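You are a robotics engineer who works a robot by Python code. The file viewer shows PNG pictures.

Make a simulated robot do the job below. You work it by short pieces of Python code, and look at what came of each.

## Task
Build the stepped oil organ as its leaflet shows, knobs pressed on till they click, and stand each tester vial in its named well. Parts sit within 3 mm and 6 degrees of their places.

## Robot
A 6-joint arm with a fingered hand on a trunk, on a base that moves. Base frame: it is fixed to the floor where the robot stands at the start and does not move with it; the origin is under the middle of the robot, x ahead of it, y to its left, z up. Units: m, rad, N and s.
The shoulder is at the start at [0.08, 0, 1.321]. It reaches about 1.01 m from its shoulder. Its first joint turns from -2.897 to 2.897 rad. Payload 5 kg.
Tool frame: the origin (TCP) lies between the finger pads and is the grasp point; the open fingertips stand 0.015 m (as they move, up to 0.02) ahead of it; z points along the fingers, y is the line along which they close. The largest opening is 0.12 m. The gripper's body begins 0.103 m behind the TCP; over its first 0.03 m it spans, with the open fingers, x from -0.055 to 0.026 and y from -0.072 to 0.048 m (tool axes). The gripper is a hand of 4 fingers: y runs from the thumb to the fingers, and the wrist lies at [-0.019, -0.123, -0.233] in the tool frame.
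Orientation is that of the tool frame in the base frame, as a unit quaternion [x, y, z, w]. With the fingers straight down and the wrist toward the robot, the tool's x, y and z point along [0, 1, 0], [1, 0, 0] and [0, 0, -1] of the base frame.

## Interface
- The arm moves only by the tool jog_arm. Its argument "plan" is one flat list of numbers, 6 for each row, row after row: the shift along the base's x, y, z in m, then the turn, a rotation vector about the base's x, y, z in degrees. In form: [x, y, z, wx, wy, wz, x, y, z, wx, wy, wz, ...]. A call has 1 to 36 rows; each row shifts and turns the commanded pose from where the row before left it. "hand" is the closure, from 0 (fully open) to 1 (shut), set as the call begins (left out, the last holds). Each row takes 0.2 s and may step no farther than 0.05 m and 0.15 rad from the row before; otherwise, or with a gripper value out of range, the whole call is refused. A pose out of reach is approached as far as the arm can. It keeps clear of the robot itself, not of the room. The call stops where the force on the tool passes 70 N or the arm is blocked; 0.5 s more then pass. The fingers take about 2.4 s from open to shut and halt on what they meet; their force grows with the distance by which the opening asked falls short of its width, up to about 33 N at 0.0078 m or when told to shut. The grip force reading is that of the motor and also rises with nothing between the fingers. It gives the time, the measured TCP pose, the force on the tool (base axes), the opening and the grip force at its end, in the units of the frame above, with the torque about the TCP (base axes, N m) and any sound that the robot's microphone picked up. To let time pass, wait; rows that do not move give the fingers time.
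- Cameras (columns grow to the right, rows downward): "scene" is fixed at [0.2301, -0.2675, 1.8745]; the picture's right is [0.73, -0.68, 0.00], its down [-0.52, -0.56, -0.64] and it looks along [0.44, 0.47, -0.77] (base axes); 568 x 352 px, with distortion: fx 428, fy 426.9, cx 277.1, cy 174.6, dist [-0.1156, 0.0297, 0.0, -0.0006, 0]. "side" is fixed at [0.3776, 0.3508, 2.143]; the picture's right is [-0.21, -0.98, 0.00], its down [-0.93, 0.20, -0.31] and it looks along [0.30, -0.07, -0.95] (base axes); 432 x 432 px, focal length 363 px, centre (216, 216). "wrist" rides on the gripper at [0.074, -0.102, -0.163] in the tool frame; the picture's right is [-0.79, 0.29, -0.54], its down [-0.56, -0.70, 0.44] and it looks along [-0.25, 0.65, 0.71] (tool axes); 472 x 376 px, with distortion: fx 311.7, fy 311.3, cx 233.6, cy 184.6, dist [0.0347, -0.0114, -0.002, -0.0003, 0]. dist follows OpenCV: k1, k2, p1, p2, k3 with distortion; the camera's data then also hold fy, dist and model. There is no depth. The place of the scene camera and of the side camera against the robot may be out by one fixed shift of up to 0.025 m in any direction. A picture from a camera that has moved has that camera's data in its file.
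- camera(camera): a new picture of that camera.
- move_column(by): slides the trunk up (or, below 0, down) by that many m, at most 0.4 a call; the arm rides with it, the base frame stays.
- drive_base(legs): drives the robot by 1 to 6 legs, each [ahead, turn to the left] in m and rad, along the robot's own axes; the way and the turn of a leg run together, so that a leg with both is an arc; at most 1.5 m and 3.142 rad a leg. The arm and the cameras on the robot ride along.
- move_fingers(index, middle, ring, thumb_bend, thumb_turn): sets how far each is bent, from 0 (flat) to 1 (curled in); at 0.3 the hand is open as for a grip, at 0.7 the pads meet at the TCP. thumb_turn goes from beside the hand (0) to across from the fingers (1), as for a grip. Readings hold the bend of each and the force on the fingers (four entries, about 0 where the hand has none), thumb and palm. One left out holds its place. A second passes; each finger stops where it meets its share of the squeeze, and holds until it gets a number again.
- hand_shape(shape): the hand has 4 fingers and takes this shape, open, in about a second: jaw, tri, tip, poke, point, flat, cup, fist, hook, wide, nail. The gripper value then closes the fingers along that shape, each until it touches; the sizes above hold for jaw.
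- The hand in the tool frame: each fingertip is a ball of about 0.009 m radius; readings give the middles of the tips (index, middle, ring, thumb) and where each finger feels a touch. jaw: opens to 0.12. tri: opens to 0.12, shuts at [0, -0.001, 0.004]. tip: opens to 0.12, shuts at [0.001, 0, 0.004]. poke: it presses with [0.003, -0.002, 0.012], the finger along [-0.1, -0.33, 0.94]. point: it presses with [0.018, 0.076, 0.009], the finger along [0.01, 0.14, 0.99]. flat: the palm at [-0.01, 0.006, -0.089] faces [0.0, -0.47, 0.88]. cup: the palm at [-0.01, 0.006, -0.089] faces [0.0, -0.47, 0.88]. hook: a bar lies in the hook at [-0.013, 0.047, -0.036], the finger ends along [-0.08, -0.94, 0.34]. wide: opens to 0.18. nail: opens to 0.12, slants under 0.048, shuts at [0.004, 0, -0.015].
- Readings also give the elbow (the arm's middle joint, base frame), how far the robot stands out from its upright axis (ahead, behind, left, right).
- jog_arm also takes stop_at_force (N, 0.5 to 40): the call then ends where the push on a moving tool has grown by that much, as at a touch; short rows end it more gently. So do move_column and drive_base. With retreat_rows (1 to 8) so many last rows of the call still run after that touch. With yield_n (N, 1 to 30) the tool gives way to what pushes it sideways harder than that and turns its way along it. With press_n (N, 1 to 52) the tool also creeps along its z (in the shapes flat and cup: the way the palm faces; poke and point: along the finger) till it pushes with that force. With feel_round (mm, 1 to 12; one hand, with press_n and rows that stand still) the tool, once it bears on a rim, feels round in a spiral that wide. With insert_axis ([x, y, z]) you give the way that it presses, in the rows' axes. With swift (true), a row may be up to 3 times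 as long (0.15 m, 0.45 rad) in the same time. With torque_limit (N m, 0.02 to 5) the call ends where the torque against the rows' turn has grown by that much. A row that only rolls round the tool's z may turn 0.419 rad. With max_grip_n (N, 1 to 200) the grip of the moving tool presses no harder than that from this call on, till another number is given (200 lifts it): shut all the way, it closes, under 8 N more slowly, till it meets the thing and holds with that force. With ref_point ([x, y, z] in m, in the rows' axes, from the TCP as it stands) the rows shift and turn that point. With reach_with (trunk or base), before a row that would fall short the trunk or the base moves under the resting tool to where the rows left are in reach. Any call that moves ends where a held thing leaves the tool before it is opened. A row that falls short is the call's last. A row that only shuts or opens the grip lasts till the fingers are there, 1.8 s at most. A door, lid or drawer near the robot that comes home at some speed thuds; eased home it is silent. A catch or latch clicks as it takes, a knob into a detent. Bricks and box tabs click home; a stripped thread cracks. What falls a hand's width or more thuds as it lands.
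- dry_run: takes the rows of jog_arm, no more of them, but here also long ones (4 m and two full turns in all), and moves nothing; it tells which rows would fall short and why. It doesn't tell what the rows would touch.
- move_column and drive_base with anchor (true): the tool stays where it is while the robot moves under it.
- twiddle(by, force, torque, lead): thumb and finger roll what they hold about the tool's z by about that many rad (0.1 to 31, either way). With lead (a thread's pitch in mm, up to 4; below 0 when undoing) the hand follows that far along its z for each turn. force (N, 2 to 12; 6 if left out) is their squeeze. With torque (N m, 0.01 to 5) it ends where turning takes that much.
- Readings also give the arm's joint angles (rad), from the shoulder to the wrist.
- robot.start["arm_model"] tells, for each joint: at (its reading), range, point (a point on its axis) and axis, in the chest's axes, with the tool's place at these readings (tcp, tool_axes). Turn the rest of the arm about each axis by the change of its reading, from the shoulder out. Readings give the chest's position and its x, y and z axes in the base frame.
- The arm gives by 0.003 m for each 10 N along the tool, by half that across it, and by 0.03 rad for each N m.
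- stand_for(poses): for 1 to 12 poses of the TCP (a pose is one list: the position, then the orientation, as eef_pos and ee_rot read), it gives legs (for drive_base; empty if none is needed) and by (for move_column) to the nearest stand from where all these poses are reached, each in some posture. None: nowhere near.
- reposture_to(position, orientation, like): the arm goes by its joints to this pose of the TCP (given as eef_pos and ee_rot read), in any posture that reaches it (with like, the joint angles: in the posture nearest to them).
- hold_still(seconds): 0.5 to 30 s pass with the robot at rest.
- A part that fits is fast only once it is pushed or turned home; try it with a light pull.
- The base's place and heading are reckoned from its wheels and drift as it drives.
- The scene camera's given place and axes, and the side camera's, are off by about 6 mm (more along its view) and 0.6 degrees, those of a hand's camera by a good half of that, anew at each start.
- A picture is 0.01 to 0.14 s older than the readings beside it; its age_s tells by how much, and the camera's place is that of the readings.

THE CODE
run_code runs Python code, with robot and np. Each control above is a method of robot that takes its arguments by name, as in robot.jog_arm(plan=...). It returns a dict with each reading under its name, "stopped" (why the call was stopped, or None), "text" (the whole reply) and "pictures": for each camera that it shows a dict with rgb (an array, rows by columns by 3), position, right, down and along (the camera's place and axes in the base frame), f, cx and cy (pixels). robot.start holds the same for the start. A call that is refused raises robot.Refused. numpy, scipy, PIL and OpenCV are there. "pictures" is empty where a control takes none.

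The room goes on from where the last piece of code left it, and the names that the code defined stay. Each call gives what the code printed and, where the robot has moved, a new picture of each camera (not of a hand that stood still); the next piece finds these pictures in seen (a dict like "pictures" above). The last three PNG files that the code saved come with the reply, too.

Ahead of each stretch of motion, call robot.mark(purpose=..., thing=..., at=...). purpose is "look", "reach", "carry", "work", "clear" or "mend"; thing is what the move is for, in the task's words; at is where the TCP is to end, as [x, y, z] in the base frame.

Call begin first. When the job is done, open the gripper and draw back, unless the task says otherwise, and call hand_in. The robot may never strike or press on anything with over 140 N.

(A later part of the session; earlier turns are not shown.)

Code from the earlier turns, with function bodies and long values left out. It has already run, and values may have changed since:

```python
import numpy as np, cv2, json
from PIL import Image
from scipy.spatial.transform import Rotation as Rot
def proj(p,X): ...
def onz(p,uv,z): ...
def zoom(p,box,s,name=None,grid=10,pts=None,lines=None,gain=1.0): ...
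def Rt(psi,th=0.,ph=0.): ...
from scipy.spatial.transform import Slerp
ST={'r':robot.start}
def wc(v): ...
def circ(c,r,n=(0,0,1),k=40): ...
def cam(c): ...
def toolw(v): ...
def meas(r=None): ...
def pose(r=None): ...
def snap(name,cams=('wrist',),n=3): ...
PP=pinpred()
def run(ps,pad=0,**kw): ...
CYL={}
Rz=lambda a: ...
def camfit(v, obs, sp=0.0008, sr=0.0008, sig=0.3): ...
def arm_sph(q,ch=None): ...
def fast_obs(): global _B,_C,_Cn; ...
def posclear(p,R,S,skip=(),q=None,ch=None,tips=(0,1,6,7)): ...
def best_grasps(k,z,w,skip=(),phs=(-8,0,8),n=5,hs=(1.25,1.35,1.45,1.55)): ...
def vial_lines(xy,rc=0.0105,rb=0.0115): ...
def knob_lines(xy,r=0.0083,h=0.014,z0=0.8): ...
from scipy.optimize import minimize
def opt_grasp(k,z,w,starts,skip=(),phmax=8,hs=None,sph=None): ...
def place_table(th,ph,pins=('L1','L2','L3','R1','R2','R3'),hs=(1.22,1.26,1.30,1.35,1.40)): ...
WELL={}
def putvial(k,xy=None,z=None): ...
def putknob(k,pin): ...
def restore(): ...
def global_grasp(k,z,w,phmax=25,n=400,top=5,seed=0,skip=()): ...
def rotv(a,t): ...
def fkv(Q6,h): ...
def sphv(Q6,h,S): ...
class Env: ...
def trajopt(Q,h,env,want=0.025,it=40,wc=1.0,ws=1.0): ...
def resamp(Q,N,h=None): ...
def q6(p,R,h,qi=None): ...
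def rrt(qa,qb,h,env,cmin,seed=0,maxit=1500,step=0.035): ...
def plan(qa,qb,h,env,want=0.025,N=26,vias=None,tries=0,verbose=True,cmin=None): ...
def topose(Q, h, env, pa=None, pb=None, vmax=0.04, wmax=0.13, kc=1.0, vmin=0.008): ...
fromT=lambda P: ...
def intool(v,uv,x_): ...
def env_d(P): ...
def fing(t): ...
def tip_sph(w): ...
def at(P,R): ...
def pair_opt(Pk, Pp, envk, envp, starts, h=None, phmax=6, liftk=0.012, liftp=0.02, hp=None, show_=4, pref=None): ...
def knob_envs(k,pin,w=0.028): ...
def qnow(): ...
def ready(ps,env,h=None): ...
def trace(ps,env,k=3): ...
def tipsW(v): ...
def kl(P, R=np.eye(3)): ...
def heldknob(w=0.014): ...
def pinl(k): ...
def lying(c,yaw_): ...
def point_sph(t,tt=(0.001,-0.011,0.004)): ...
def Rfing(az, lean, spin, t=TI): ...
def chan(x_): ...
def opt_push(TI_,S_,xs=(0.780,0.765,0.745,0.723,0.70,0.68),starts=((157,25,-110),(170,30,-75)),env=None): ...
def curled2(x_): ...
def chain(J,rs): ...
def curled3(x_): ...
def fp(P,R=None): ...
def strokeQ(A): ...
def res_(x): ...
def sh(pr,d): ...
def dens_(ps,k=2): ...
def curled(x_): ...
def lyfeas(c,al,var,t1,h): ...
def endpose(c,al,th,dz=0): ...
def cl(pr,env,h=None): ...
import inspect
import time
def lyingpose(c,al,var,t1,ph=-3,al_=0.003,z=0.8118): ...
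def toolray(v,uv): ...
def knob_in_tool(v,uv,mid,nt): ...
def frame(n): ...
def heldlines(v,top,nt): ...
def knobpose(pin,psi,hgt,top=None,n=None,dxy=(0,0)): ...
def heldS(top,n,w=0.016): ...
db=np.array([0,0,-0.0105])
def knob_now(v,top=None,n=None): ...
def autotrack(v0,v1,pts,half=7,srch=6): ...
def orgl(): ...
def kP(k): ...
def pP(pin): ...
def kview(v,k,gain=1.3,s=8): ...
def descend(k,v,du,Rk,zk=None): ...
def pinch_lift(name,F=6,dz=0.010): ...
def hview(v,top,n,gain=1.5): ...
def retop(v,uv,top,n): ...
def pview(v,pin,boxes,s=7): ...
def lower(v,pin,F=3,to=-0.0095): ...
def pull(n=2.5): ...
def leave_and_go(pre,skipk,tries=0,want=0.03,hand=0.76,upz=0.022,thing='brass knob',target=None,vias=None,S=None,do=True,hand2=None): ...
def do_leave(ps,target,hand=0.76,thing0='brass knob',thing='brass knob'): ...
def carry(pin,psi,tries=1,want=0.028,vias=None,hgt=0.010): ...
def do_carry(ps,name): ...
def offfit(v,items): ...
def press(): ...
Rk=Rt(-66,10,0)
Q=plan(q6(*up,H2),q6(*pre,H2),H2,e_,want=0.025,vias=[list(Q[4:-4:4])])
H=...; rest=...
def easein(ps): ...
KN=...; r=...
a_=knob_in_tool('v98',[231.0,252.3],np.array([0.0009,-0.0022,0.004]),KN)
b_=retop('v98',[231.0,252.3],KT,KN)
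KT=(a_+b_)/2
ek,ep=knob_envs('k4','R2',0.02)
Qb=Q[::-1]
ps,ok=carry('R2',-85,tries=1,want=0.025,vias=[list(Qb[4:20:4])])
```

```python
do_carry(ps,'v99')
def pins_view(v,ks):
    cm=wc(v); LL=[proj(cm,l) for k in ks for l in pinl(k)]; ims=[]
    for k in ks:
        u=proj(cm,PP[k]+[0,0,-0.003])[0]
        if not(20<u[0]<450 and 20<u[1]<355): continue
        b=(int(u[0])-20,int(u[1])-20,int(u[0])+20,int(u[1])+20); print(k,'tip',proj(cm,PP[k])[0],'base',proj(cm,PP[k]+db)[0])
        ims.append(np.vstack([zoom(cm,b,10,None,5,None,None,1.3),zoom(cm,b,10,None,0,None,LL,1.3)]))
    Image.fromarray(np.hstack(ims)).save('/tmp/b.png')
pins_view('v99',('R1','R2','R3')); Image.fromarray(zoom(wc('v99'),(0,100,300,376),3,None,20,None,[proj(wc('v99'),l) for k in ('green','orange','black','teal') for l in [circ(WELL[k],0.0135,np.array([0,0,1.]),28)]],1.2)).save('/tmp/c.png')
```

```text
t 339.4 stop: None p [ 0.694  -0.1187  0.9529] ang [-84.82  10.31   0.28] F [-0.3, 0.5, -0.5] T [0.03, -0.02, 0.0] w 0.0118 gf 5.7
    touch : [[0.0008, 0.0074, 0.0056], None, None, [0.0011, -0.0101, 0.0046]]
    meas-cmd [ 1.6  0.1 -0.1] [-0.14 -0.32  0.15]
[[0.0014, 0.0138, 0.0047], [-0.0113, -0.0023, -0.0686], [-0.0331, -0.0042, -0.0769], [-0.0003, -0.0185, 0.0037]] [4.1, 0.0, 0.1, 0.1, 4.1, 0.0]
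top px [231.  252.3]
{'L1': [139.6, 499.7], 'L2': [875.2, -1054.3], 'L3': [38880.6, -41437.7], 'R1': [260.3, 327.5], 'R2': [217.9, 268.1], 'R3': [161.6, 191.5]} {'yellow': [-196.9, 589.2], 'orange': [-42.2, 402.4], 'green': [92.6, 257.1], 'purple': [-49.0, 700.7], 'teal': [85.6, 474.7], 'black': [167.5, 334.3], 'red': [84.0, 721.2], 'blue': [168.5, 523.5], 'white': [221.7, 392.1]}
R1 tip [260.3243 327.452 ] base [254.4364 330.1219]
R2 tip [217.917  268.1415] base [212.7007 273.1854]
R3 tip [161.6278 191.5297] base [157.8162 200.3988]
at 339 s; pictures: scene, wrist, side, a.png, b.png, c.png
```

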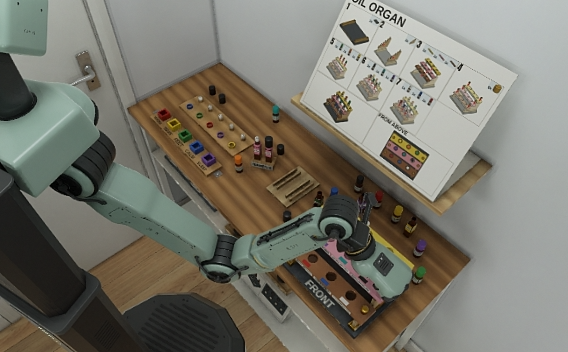

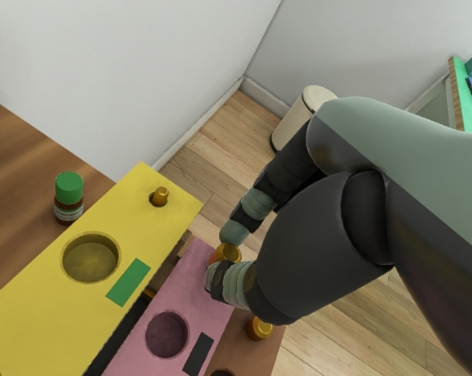

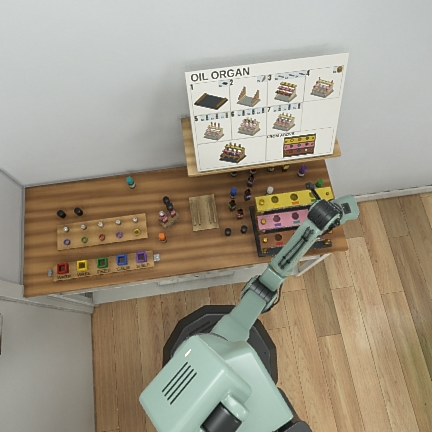

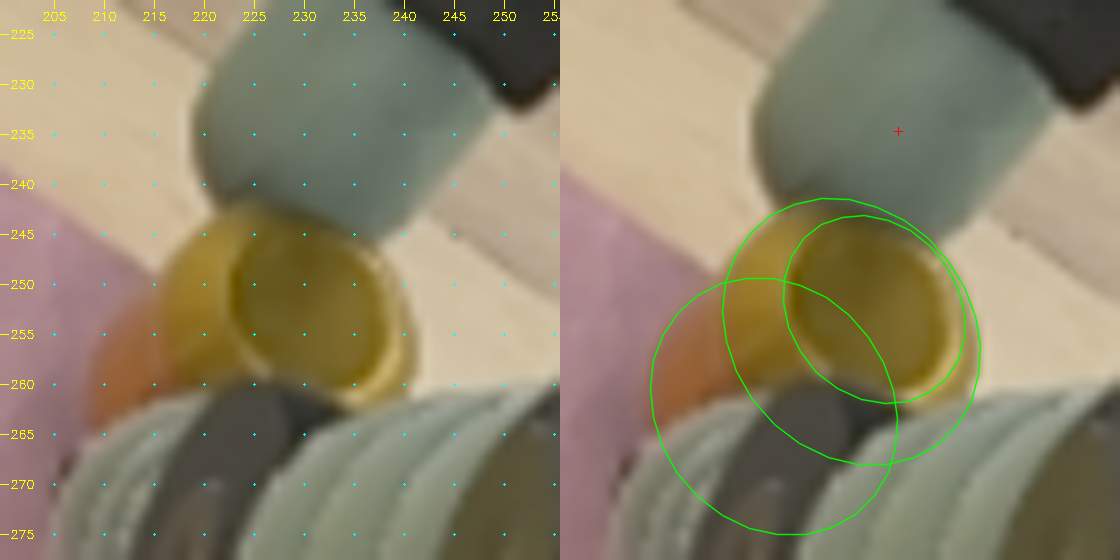

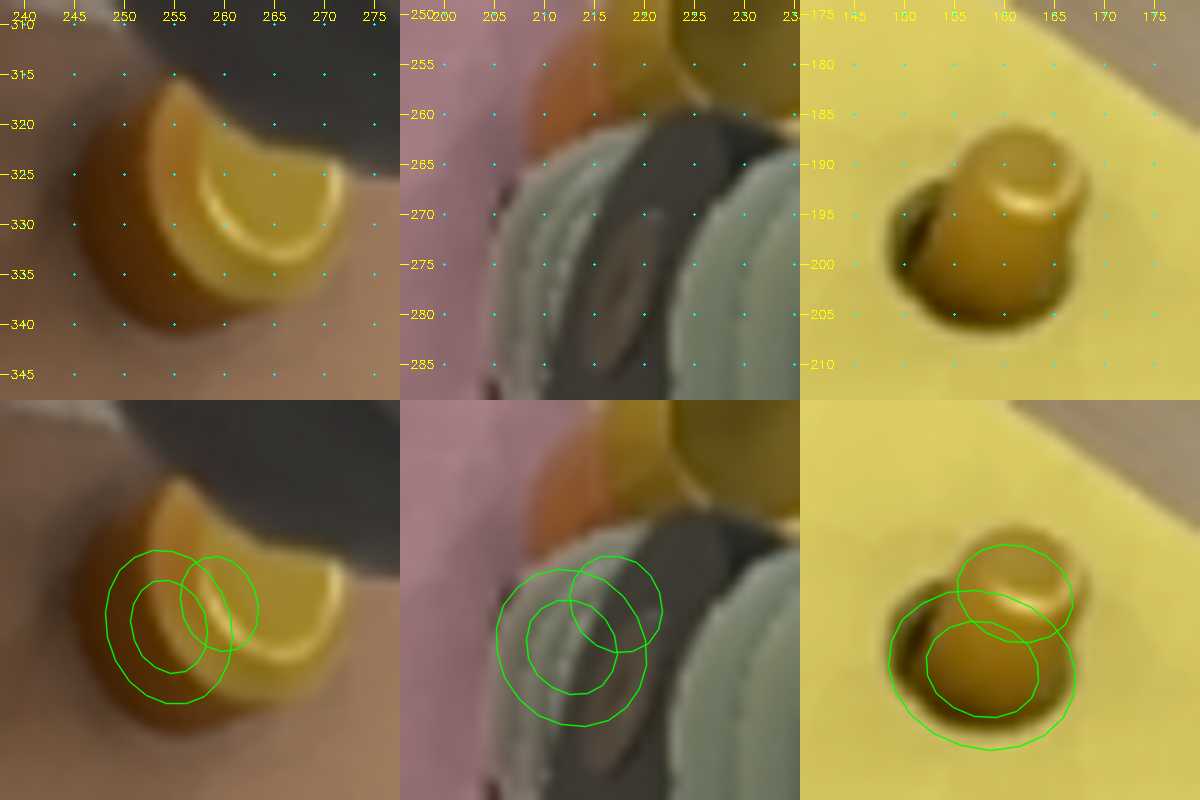

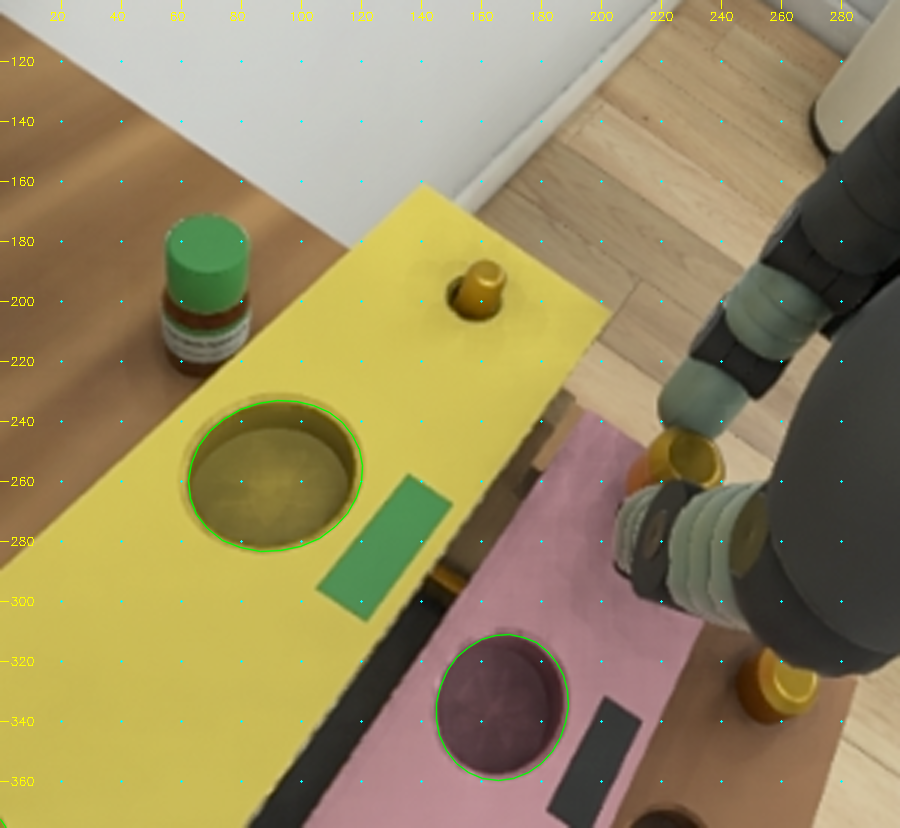

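```python
camfit('v99',[(PP['R3'],(162.3,190.4)),(PP['R1']+[0,0,0.0075],(264.7,325.5)),(WELL['black'],proj(wc('v99'),WELL['black'])[0]+[-0.5,-0.7])],sp=0.001,sr=0.002,sig=0.4)
KT=retop('v99',[230.8,252.2],KT,KN)
B,n=knob_now('v99'); print(np.round((B-PP['R2'])*1000,1),n)
robot.mark(purpose='work',thing='brass knob',at=[float(x) for x in ST['tg']])
r=lower('v99','R2')
if not r['stopped']:
    r=press()
    if r.get('heard'): r=pull()
o=snap('v100',('wrist',),4); hview('v100',KT,KN)
```

```text
v99 off [-0.2  0.2 -0.6 -0.3  1.2  2.1] res [-0.5  0.2  0.1 -0.3  0.4  0.1]
[1.6 0.2 9.3] [-0.0044  0.0026  1.    ]
t 341.4 stop: None p [ 0.692  -0.1184  0.936 ] ang [-84.72  10.36   0.36] F [1.8, 0.8, 2.3] T [0.0, 0.04, -0.03] w 0.0118 gf 6.0
    touch : [[0.0005, 0.0072, 0.0051], None, None, [0.0015, -0.0107, 0.0043]]
    meas-cmd [1.1 0.5 1.3] [-0.21 -0.38  0.24]
[[0.0014, 0.0138, 0.0047], [-0.0113, -0.0023, -0.0686], [-0.0331, -0.0042, -0.0769], [-0.0003, -0.0185, 0.0037]] [4.2, 0.0, 0.0, 0.0, 4.6, 0.1] hgt -7.6
t 343.4 stop: stopped in row 6: the force on the tool changed by as much as was asked; the commanded pose now lies on the row's line, as far along as the tool got p [ 0.6923 -0.1201  0.9334] ang [-84.8  10.4   0.3] F [-0.1, 0.1, 3.8] T [0.02, 0.01, -0.01] w 0.0143 gf 7.0
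    touch : [[0.0015, 0.0072, 0.0044], None, None, [0.0008, -0.0105, 0.0035]]
    heard : snap
    meas-cmd [0. 0. 0.] [0. 0. 0.]
[[0.0016, 0.0127, 0.0054], [-0.0113, -0.0023, -0.0686], [-0.0336, -0.0047, -0.0778], [-0.0003, -0.0185, 0.0037]] [7.1, 0.0, 0.0, 0.0, 7.7, 0.0] hgt -10.1
t 344.5 stop: None p [ 0.6926 -0.1196  0.9344] ang [-84.85  10.3    0.19] F [0.5, 0.8, -0.7] T [-0.01, 0.01, 0.01] w 0.0138 gf 6.9
    touch : [[0.0015, 0.008, 0.005], None, None, [0.0007, -0.0097, 0.0032]]
    meas-cmd [ 0.4  0.5 -1.5] [ 0.1   0.11 -0.02]
[6.3, 0.0, 0.0, 0.0, 6.7, 0.0] rose 1.0
top px [230.8 252.2]
at 345 s; pictures: scene, wrist, side, a.png
```

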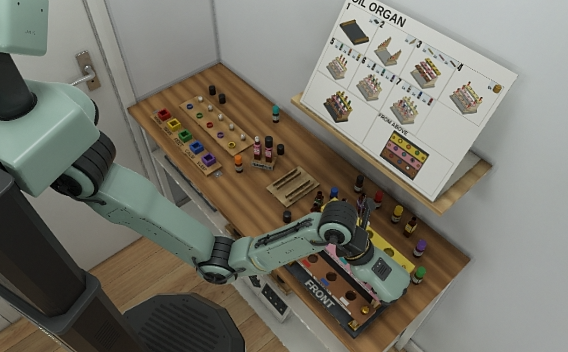

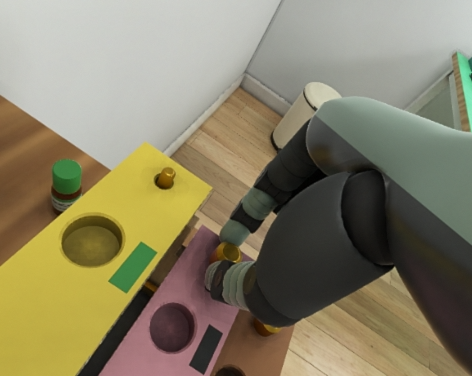

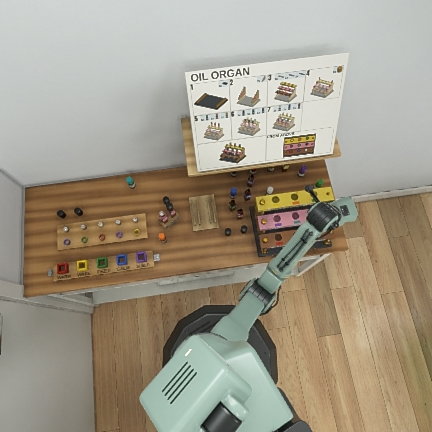

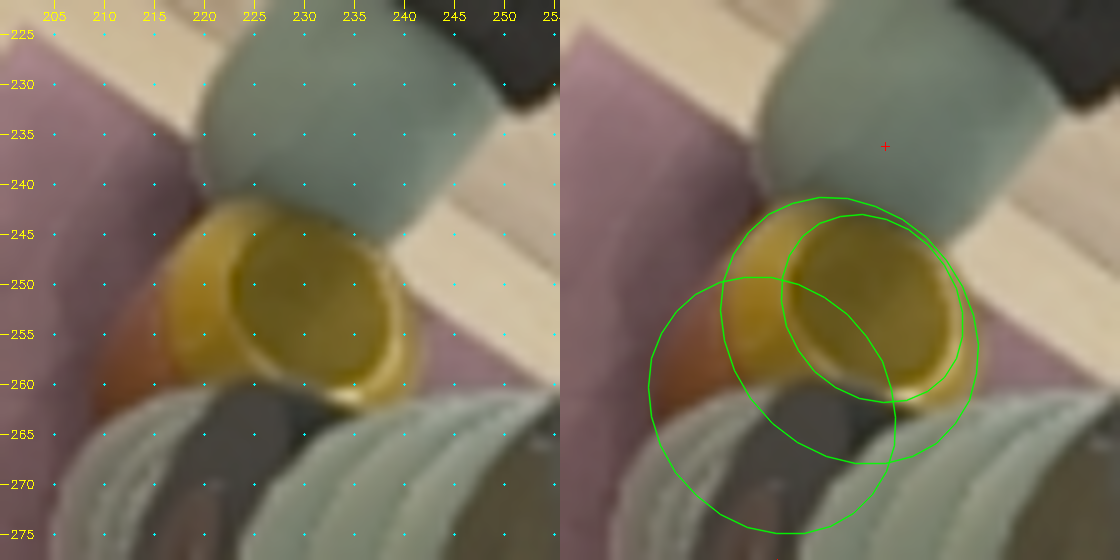

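```python
p,R=pose(); r=run([(p+[0,0,0.001],R),(p+[0,0,0.002],R)],pad=1,stop_at_force=3); print(r['finger forces'])
putknob('k4','R2')
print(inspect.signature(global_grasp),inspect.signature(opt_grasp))
ek,ep=knob_envs('k1','R3',0.028); res=[]
t0=time.time()
for ps_ in range(-180,60,10):
    for th in range(-50,51,10):
        for ph in (0,):
            pk_=at(kP('k1'),Rt(ps_,th,ph)); c_=cl(pk_,ek)
            if c_>-6: res.append((round(c_,1),ps_,th,ph,round(cl((pk_[0]+[0,0,0.02],pk_[1]),ek),1)))
res.sort(reverse=True); print(res[:20],time.time()-t0)
```

```text
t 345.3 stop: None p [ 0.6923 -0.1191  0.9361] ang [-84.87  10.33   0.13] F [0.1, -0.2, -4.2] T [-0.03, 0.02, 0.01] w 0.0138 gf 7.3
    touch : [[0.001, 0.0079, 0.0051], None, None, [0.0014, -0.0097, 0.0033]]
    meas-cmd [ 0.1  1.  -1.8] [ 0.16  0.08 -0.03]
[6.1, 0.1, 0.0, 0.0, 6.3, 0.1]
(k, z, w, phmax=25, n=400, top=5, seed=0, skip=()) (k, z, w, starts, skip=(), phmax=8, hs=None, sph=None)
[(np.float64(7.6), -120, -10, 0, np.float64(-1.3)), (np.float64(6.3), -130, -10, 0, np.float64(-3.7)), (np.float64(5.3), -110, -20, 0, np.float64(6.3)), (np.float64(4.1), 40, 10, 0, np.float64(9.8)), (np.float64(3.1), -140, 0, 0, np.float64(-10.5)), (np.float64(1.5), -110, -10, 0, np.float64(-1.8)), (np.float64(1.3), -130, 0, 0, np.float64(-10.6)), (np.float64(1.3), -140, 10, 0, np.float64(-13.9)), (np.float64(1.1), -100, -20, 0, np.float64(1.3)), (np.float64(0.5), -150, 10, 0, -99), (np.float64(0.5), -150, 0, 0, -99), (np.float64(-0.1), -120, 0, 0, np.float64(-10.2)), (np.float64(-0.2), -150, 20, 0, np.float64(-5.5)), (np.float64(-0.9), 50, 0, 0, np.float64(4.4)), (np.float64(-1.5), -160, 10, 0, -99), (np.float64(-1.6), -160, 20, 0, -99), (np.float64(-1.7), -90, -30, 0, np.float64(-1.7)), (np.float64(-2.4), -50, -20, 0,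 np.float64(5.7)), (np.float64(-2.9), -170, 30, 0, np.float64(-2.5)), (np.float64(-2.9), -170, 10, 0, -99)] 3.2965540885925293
at 345 s; pictures: scene, wrist, side
```

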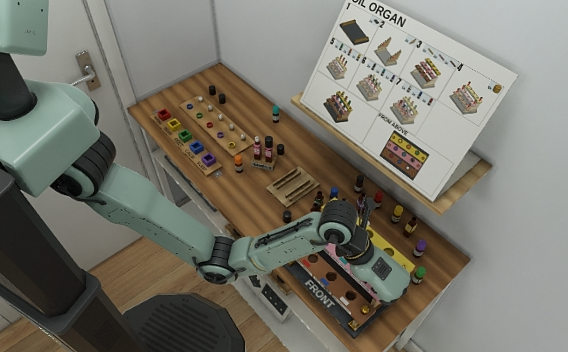

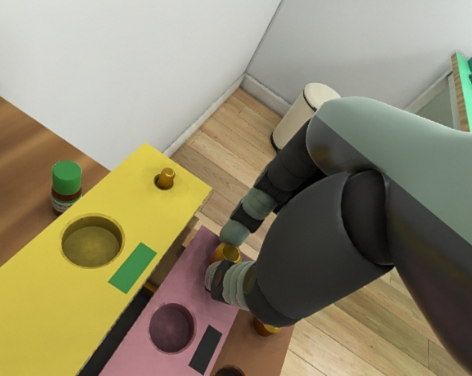

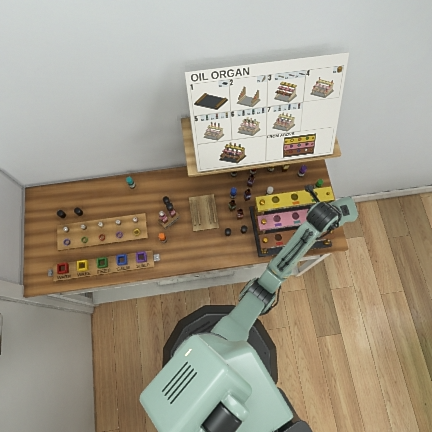

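```python
out=pair_opt(kP('k1'),pP('R3'),ek,ep,[(-120,-16,0,-30),(-112,-20,2,-30),(40,10,0,-30),(45,5,0,-50),(-50,-20,0,-40)],h=H,phmax=8,liftk=0.016,show_=5)
```

```text
(np.float64(11.5), [-120.3, -15.6, 0.9, -24.9], 1.27, np.float64(8.8), np.float64(21.2), [(8.8, 'yelsh', 1, 22), (8.8, 'whiteb', 0, 8)], [(21.3, 'leaflet', 1, 26), (21.8, 'yelsh', 0, 6)])
   (np.float64(11.4), [-120.3, -15.6, 0.9, -16.0], 1.27, np.float64(8.8), np.float64(21.4), [(8.8, 'whiteb', 0, 8), (8.8, 'yelsh', 1, 22)], [(21.4, 'leaflet', 1, 26), (21.8, 'yelsh', 0, 6)])
   (np.float64(10.2), [50.3, 6.9, -1.3, -36.3], 1.27, np.float64(7.4), np.float64(22.0), [(7.4, 'leaflet', 1, 50), (7.4, 'plate', 0, 7)], [(22.1, 'yelsh', 0, 0), (26.7, 'pinR3', 0, 6)])
   (np.float64(10.1), [50.2, 7.0, -1.3, -49.0], 1.27, np.float64(7.4), np.float64(22.0), [(7.4, 'leaflet', 1, 50), (7.4, 'plate', 0, 7)], [(22.1, 'yelsh', 0, 0), (26.6, 'pinR3', 0, 6)])
   (np.float64(6.7), [-42.1, -16.5, -7.7, -17.3], 1.27, np.float64(4.6), np.float64(17.3), [(4.7, 'plate', 0, 6), (4.7, 'white', 0, 10)], [(17.3, 'leaflet', 1, 31), (19.5, 'yelsh', 0, 0)])
at 345 s; pictures: none, as the robot has not moved
```

```python
Rk=Rt(-120.3,-15.8,0.8); pk=at(kP('k1'),Rk); ek,ep=knob_envs('k1','R3',0.029); eA=Env(tip_sph(0.029))
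def best_pre(P,a0,env,h=None,wt=0.15,dmax=0.004):
    def f(x):
        pr=at(P+np.r_[np.clip(x[3:5],-dmax*1000,dmax*1000)/1000,0],Rt(*x[:3])); return -min(cl(pr,env,h),22)+wt*np.linalg.norm(x[:3]-a0)+0.2*np.linalg.norm(x[3:5])
    x0=np.r_[a0,0,0]; r_=minimize(f,x0,method='Nelder-Mead',options=dict(maxfev=200,initial_simplex=np.r_[[x0],x0+np.diag([4,4,4,2,2.])])); x=r_.x
    pr=at(P+np.r_[np.clip(x[3:5],-dmax*1000,dmax*1000)/1000,0],Rt(*x[:3])); print(np.round(x,1),env.rep(q6(*pr,h or H)[None],h or H,5)); return pr
pre=best_pre(kP('k1')+[0,0,0.021],np.array([-120.3,-15.8,0.8]),ek)
ps,ok=leave_and_go(pre,('k1',),tries=4,want=0.022); print(ok)
```

```text
[-117.6  -15.5    4.1   -1.3   -4. ] [(10.2, 'white', 0, 9), (10.2, 'wall', 0, 37), (10.2, 'leaflet', 0, 56), (10.3, 'yelsh', 0, 22), (11.9, 'whiteb', 0, 8)]
   init 2 cost 49.5563 min -22.6
   init 91 cost 0.2894 min 10.2
   init 99 cost 0.2888 min 10.2
   init 101 cost 0.2888 min 10.2
   [(10.2, 'white', 99, 9), (10.2, 'wall', 99, 37), (10.2, 'leaflet', 99, 56), (10.3, 'yelsh', 99, 22), (11.9, 'whiteb', 99, 8)]
rows 28 ik 0.0000 dry True [(-0.2, 'k4', 0, 6), (6.1, 'pinR2', 0, 6), (6.6, 'pink', 0, 6), (8.9, 'yelsh', 111, 22)]
   0 [ 0.692 -0.12   0.938] [-84.8  10.4   0.3] 0
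   3 [ 0.692 -0.12   0.955] [-84.8  10.4   0.3] 9
   6 [ 0.713 -0.127  0.993] [-81.21  10.77  13.44] 21
   9 [ 0.771 -0.122  1.009] [-74.29  10.47  31.54] 21
   12 [ 0.81  -0.113  0.988] [-73.27   7.    37.22] 19
   15 [ 0.837 -0.097  0.942] [-78.24  -5.45  35.36] 21
   18 [ 0.842 -0.081  0.901] [-83.91 -15.78  29.85] 20
   21 [ 0.835 -0.059  0.857] [-93.83 -20.93  17.78] 21
   24 [ 0.83  -0.035  0.839] [-106.65  -17.99    8.79] 19
   27 [ 0.831 -0.015  0.838] [-117.62  -15.47    4.13] 9
True
at 345 s; pictures: scene, wrist, side
```

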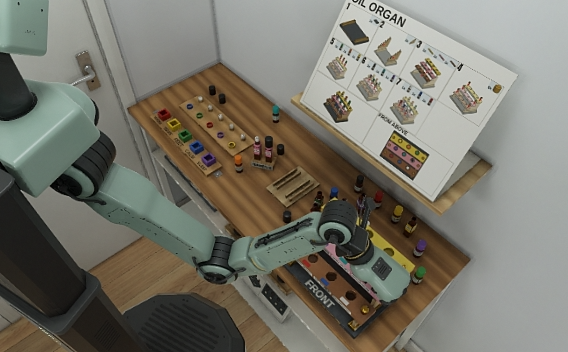

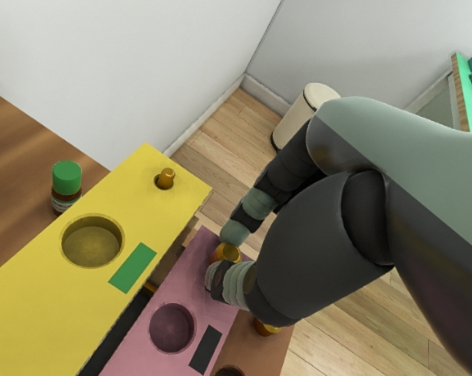

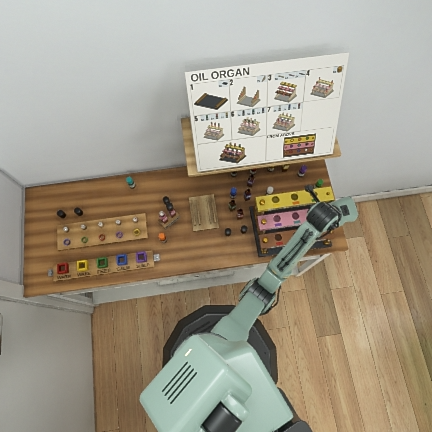

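```python
for i in range(21,28): print(i,eA.rep(q6(*ps[i],H)[None],H,3))
for i in range(22,27): ps[i]=(ps[i][0]+[0,0,0.002*np.sin(np.pi*(i-21)/6)],ps[i][1])
if ready(ps[20:] and ps,Env(tip_sph(0.029),skip=('k4','pinR2','pink'))):
    r=do_leave(ps,pk[0]); o=snap('v101',('wrist',),4); u=kview('v101','k1')
```

```text
21 [(21.5, 'k6', 0, 45), (23.7, 'k1', 0, 6), (24.0, 'yelsh', 0, 45)]
22 [(13.2, 'k1', 0, 6), (19.8, 'k6', 0, 44), (25.5, 'yelsh', 0, 44)]
23 [(6.5, 'k1', 0, 6), (20.4, 'k6', 0, 44), (23.3, 'table', 0, 6)]
24 [(4.0, 'k1', 0, 6), (19.5, 'wall', 0, 37), (20.5, 'yelsh', 0, 22)]
25 [(3.2, 'k1', 0, 6), (14.7, 'wall', 0, 37), (15.8, 'yelsh', 0, 22)]
26 [(4.3, 'k1', 0, 6), (11.6, 'wall', 0, 37), (12.3, 'yelsh', 0, 22)]
27 [(6.6, 'k1', 0, 6), (10.2, 'white', 0, 9), (10.2, 'wall', 0, 37)]
rows 28 ik 0.0000 dry True [(4.4, 'k1', 108, 6), (8.9, 'yelsh', 111, 22), (9.9, 'white', 111, 9), (10.4, 'leaflet', 111, 56)]
t 347.5 stop: None p [ 0.6927 -0.1195  0.9548] ang [-84.76  10.38   0.29] F [-0.2, -0.8, 0.0] T [-0.02, 0.0, 0.01] w 0.0271 gf 0.0
    meas-cmd [ 0.5  0.7 -0.7] [0.01 0.02 0.04]
t 352.8 stop: None p [ 0.8314 -0.0139  0.8369] ang [-117.7   -15.91    4.19] F [-0.2, 0.5, 0.1] T [-0.01, 0.04, 0.03] w 0.0271 gf 0.1
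    meas-cmd [ 0.3  0.6 -1.1] [ 0.15  0.41 -0.06]
top at [209.3 263. ]
at 353 s; pictures: scene, wrist, side, a.png
```

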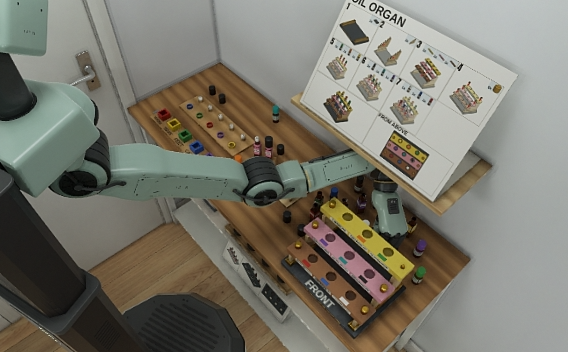

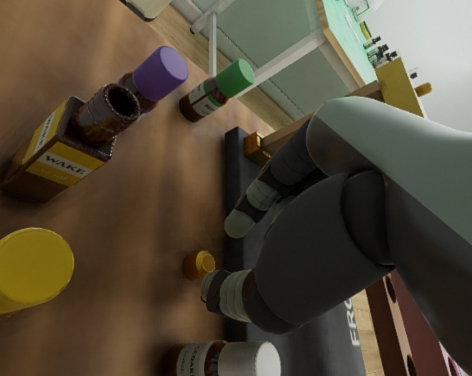

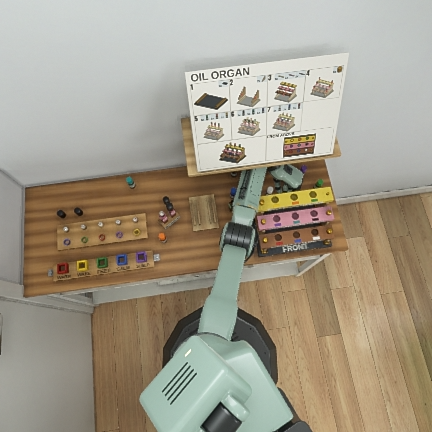

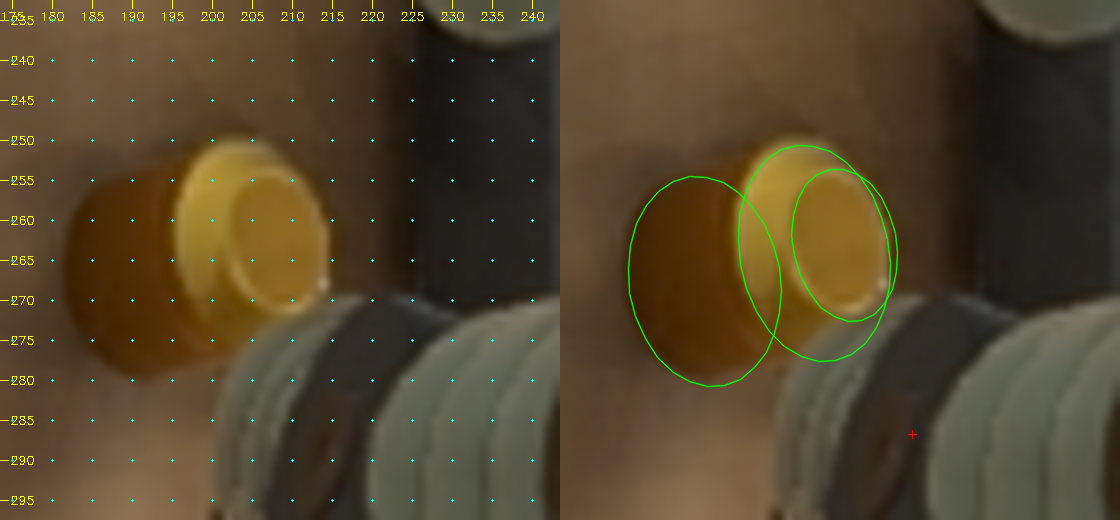

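```python
cm=cam('v101'); c_=onz(cm,u+[-0.5,-0.8],0.817)[:2]; print(c_-CYL['k1'][:2])
pk=at(np.r_[c_,0.8134],Rk); p,R=pose(); sl=Slerp([0,1],Rot.from_matrix([R,Rk]))
ps=[(np.r_[p[:2]+(pk[0][:2]-p[:2])*min(1,f*2),p[2]+(pk[0][2]-p[2])*f],sl(min(1,f*1.15)).as_matrix()) for f in (0.15,0.35,0.55,0.75,0.9,1.0)]
ready(ps,ek)
r=run(ps,stop_at_force=2,pad=1); print(r['fingertips'],r['finger forces'])
o=snap('v102',('wrist',),3); u=kview('v102','k1'); print(np.round(tipsW('v102'),4)[[0,3]])
```

```text
[ 0.0005 -0.0005]
rows 6 ik 0.0000 dry True [(8.4, 'whiteb', 12, 8), (9.1, 'wall', 21, 37), (9.1, 'plate', 23, 0), (9.4, 'white', 12, 8)]
t 354.5 stop: None p [ 0.8326 -0.0112  0.8169] ang [-120.09  -16.06    0.87] F [1.2, 0.4, 1.2] T [-0.03, 0.02, -0.02] w 0.0271 gf 0.1
    touch : [None, None, None, [0.005, -0.0289, 0.0147]]
    meas-cmd [-0.2  0.1 -0.7] [0.07 0.25 0.23]
[[0.0012, 0.0232, 0.0048], [-0.011, -0.0045, -0.0557], [-0.0338, -0.0088, -0.0659], [0.0004, -0.0249, 0.0024]] [0.1, 0.0, 0.1, 0.1, 0.3, 0.0]
top at [232.9 253.2]
[[ 0.8209 -0.0312  0.8122]
 [ 0.8447  0.0106  0.8141]]
at 355 s; pictures: scene, wrist, side, a.png
```

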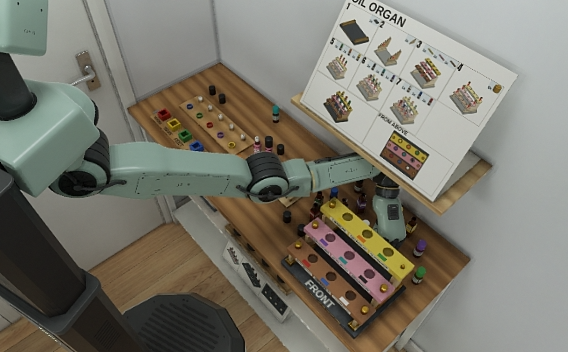

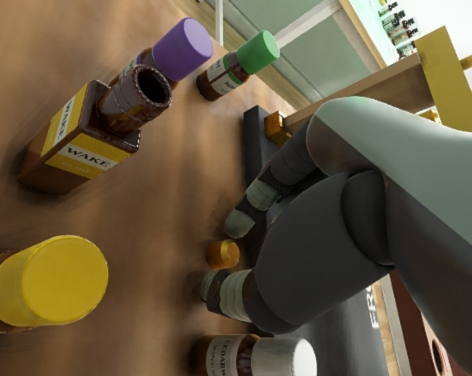

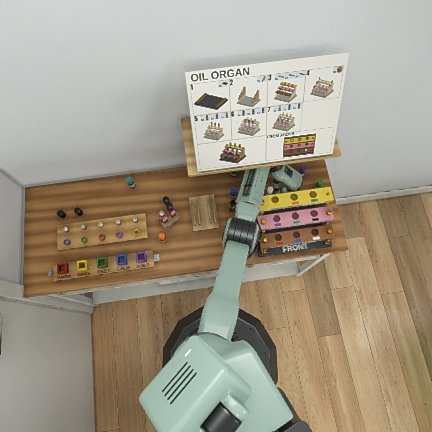

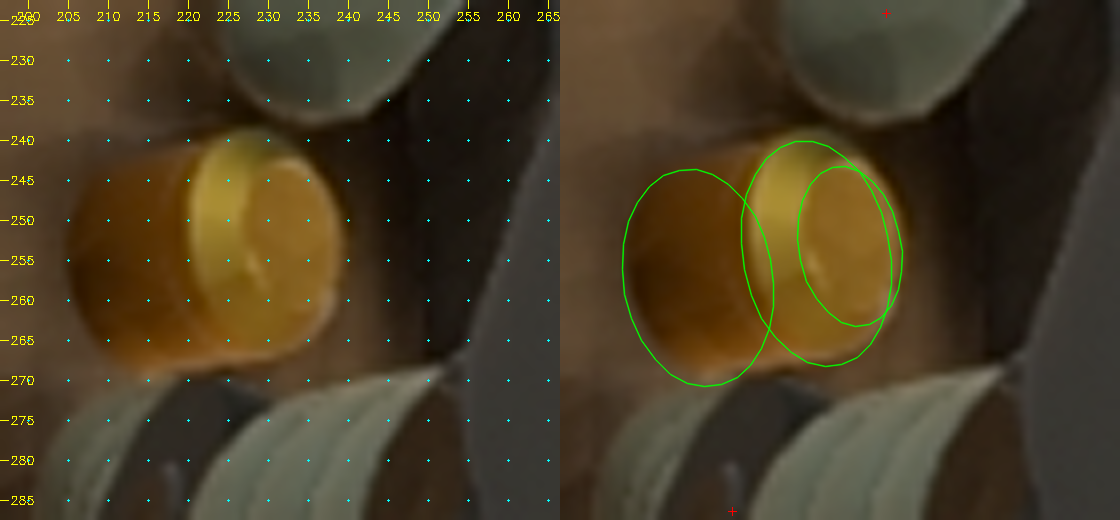

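```python
p,R=pose()
r=run([(p+[0,0,0.0005],R)]*3,hand=1.0,max_grip_n=5.5); print(r['fingertips'],r['finger forces']); o=snap('v103a',('wrist',),3)
p,R=pose()
if r['finger forces'][0]>1.5 and r['finger forces'][4]>1.5:
    r=run([(p+[0,0,z_],R) for z_ in (0.002,0.005,0.008)],pad=1); print(r['fingertips'],r['finger forces'])
o=snap('v103',('wrist',),4)
p0,R0=toolw('v103a'); KT=(np.r_[CYL['k1'][:2],0.817]-p0)@R0; KN=R0[2].copy(); print(KT,KN); hview('v103',KT,KN)
```

```text
t 355.6 stop: None p [ 0.8329 -0.0108  0.8172] ang [-120.57  -16.07    0.76] F [-0.6, -0.6, 0.1] T [-0.01, -0.01, 0.07] w 0.012 gf 5.5
    mean force : [-0.01, -0.04, 0.35]
    touch : [[0.0013, 0.006, 0.0056], None, None, [0.0014, -0.012, 0.003]]
    meas-cmd [ 0.1  0.4 -0.9] [ 0.17  0.21 -0.28]
[[0.0024, 0.0129, 0.0048], [-0.0102, -0.0032, -0.0573], [-0.0327, -0.0085, -0.0682], [0.0005, -0.0198, 0.0035]] [4.6, 0.0, 0.1, 0.1, 4.7, 0.1]
t 356.7 stop: None p [ 0.831  -0.0098  0.8259] ang [-120.47  -16.11    0.78] F [1.5, 0.6, -0.4] T [0.02, 0.01, 0.01] w 0.0103 gf 5.1
    touch : [[0.0012, 0.0059, 0.0063], None, None, [0.0012, -0.0108, 0.0021]]
    meas-cmd [-1.8  1.4 -0.2] [ 0.17  0.26 -0.17]
[[0.0022, 0.0125, 0.0068], [-0.012, -0.0025, -0.0678], [-0.0332, -0.0058, -0.0766], [0.0001, -0.019, 0.003]] [5.6, 0.1, 0.0, 0.1, 5.5, 0.1]
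[-0.0006 -0.0012  0.0003] [-0.2768  0.0128 -0.9608]
top px [232.8 252.8]
at 357 s; pictures: scene, wrist, side, a.png
```

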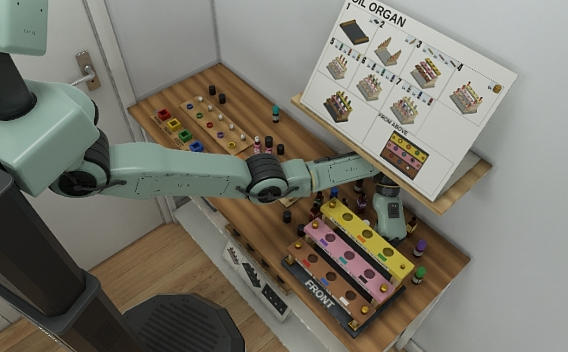

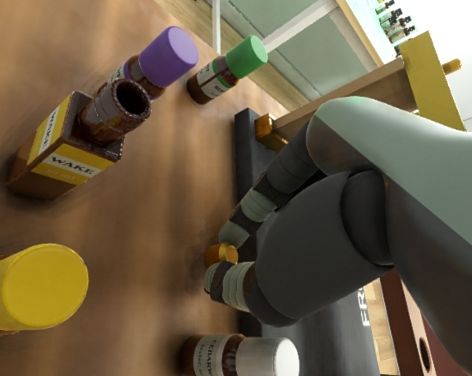

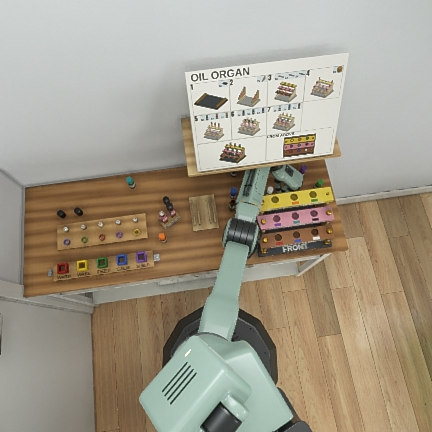

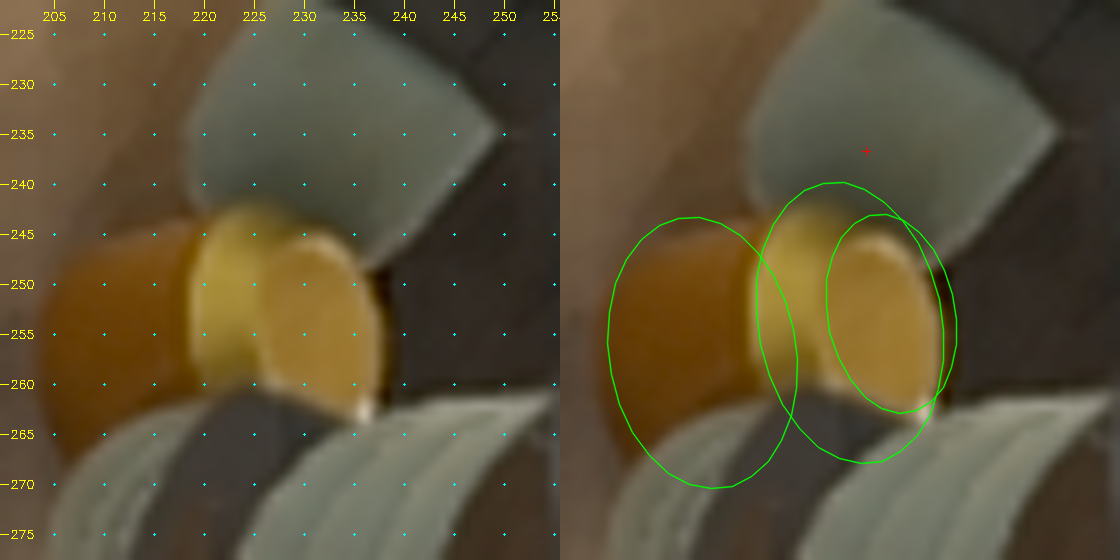

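```python
a_=knob_in_tool('v103',[231.7,254.6],np.array([0.0012,-0.0026,0.0042]),KN); b_=retop('v103',[231.7,254.6],KT,KN); print(a_,b_); KT=(a_+b_)/2
del CYL['k1']; fast_obs()
ek,ep=knob_envs('k1','R3',0.02)
print([(ps_,round(cl(knobpose('R3',ps_,-0.0105),ep),1),round(cl(knobpose('R3',ps_,0.018),ep),1)) for ps_ in (-70,-60,-50,-40,-30,-20,-10,0)])
```

```text
along 4.2 miss [-0.3 -0.3  0.1]
[-0.0003 -0.0029  0.0002] [-0.0003 -0.0029  0.0002]
[(-70, np.float64(-21.0), np.float64(-14.9)), (-60, np.float64(0.5), np.float64(4.3)), (-50, np.float64(21.2), np.float64(10.5)), (-40, np.float64(21.2), np.float64(11.5)), (-30, np.float64(21.3), np.float64(12.4)), (-20, np.float64(21.4), np.float64(14.1)), (-10, np.float64(21.5), np.float64(13.7)), (0, np.float64(21.6), np.float64(12.0))]
at 357 s; pictures: none, as the robot has not moved
```

```python
print(ep.rep(q6(*knobpose('R3',-20,0.018),H)[None],H,5))
ps,ok=carry('R3',-20,tries=4,want=0.022); print(ok)
```

```text
[(14.1, 'leaflet', 0, 26), (26.7, 'brR', 0, 30), (41.9, 'pinR3', 0, 6), (50.6, 'yelsh', 0, 6), (61.0, 'k4', 0, 6)]
   init 2 cost 0.4772 min 5.4
   init 80 cost 0.4808 min 5.4
   init 69 cost 0.4721 min 5.4
   init 62 cost 0.4748 min 5.4
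   init 67 cost 0.4806 min 5.4
   [(5.4, 'table', 0, 40), (8.0, 'wall', 0, 37), (11.8, 'yelsh', 0, 22), (13.2, 'white', 0, 9), (13.3, 'pinR3', 98, 40)]
rows 37 ik 0.0000 dry True [(5.4, 'table', 0, 40), (5.9, 'pinR3', 147, 40), (8.0, 'wall', 0, 37), (11.4, 'yelsh', 2, 22)]
   0 [ 0.832 -0.015  0.827] [-118.81  -16.35    1.32] 6
   3 [ 0.825 -0.036  0.836] [-110.24  -20.49    4.62] 14
   6 [ 0.82  -0.061  0.851] [-101.5   -26.61    8.84] 20
   9 [ 0.817 -0.095  0.88 ] [-92.76 -36.16  14.71] 20
   12 [ 0.819 -0.141  0.907] [-86.14 -44.3   19.13] 19
   15 [ 0.812 -0.199  0.916] [-79.06 -47.62  19.77] 19
   18 [ 0.797 -0.244  0.914] [-72.69 -46.81  21.65] 23
   21 [ 0.779 -0.263  0.917] [-66.33 -43.46  22.09] 20
   24 [ 0.765 -0.257  0.934] [-58.16 -38.82  16.51] 22
   27 [ 0.751 -0.231  0.96 ] [-45.64 -32.69   8.26] 42
   30 [ 0.746 -0.166  0.992] [-28.09 -22.21   1.79] 28
   33 [ 0.753 -0.126  1.001] [-21.04 -16.88   0.84] 13
   36 [ 0.754 -0.12   0.994] [-20.   -16.07   0.76] 6
True
at 357 s; pictures: scene, wrist, side
```

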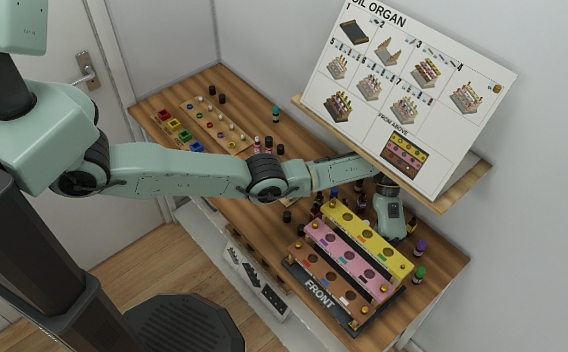

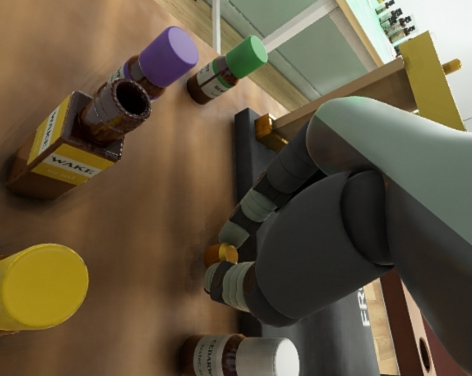

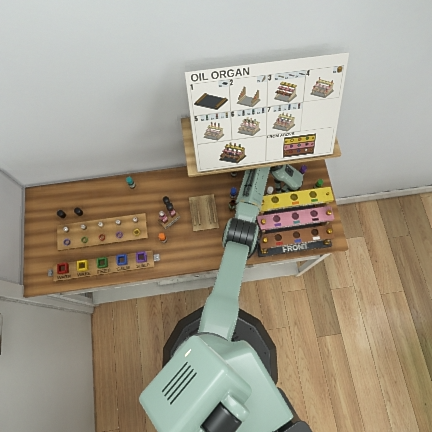

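```python
Qin=np.array([q6(*x,H) for x in ST['ps'][9:25:3]])[::-1]
ps,ok=carry('R3',-25,tries=0,want=0.022,vias=[list(Qin)]); print(ok)
```

```text
init 8 cost 0.4796 min 5.4
   [(5.4, 'table', 0, 40), (8.0, 'wall', 0, 37), (11.8, 'yelsh', 0, 22), (13.2, 'white', 0, 9), (13.2, 'leaflet', 99, 30)]
rows 32 ik 0.0000 dry True [(5.4, 'table', 0, 40), (5.9, 'pinR3', 127, 40), (8.0, 'wall', 0, 37), (11.6, 'yelsh', 1, 22)]
   0 [ 0.832 -0.015  0.828] [-118.33  -16.49    1.5 ] 7
   3 [ 0.824 -0.034  0.839] [-107.77  -21.55    5.93] 16
   6 [ 0.818 -0.055  0.857] [-99.25 -26.24  12.19] 20
   9 [ 0.831 -0.075  0.889] [-90.53 -22.57  24.43] 21
   12 [ 0.839 -0.093  0.921] [-82.99 -13.31  33.57] 20
   15 [ 0.832 -0.109  0.95 ] [-76.89  -3.53  34.69] 23
   18 [ 0.808 -0.125  0.983] [-70.5    5.25  32.63] 19
   21 [ 0.778 -0.134  1.004] [-64.24   3.48  26.94] 20
   24 [ 0.748 -0.135  1.011] [-50.18  -7.45  16.06] 25
   27 [ 0.745 -0.126  1.005] [-32.45 -14.65   4.79] 18
   30 [ 0.754 -0.12   0.997] [-25.   -16.07   0.76] 9
   31 [ 0.754 -0.12   0.994] [-25.   -16.07   0.76] 6
True
at 357 s; pictures: scene, wrist, side
```

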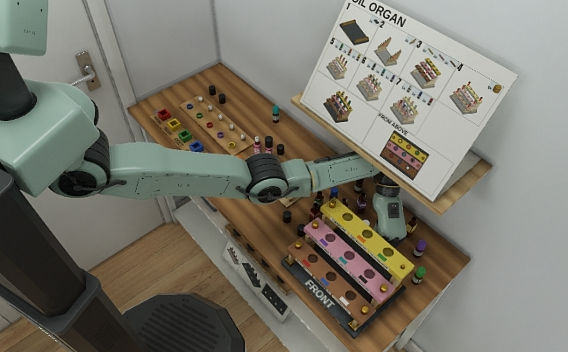

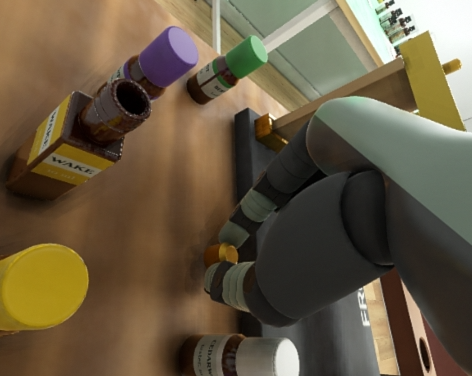

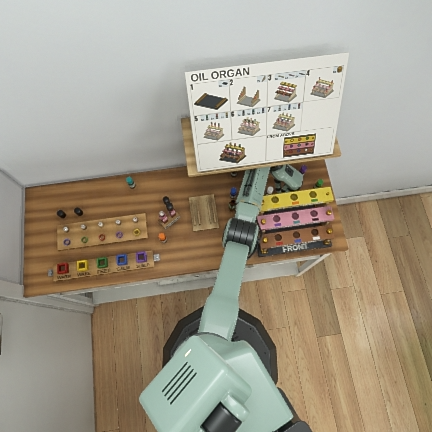

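```python
do_carry(ps,'v104'); pins_view('v104',('R1','R2','R3'))
```

```text
t 363.4 stop: None p [ 0.7547 -0.121   0.993 ] ang [-25.19 -16.24   0.89] F [0.6, 0.5, -0.2] T [0.0, -0.01, -0.04] w 0.0103 gf 5.2
    touch : [[0.0006, 0.006, 0.0068], None, None, [0.0002, -0.0106, 0.003]]
    meas-cmd [ 0.7 -1.  -0.8] [-0.21 -0.04 -0.16]
[[0.0022, 0.0125, 0.0068], [-0.012, -0.0025, -0.0678], [-0.0346, -0.0065, -0.0769], [0.0001, -0.019, 0.003]] [5.4, 0.0, 0.0, 0.0, 5.4, 0.0]
top px [231.7 254.6]
{'L1': [6737.8, -2331.5], 'L2': [1182.3, 37.8], 'L3': [-89.3, 120.3], 'R1': [104.6, 456.3], 'R2': [155.2, 356.1], 'R3': [202.3, 261.1]} {'yellow': [-247.5, 131.1], 'orange': [-0.1, 201.4], 'green': [131.1, 237.6], 'purple': [-333.3, 324.3], 'teal': [-76.6, 341.5], 'black': [75.8, 344.3], 'red': [-294.6, 446.3], 'blue': [-152.8, 484.8], 'white': [16.5, 456.9]}
R3 tip [202.334  261.1393] base [192.0734 263.1855]
at 363 s; pictures: scene, wrist, side, a.png, b.png
```

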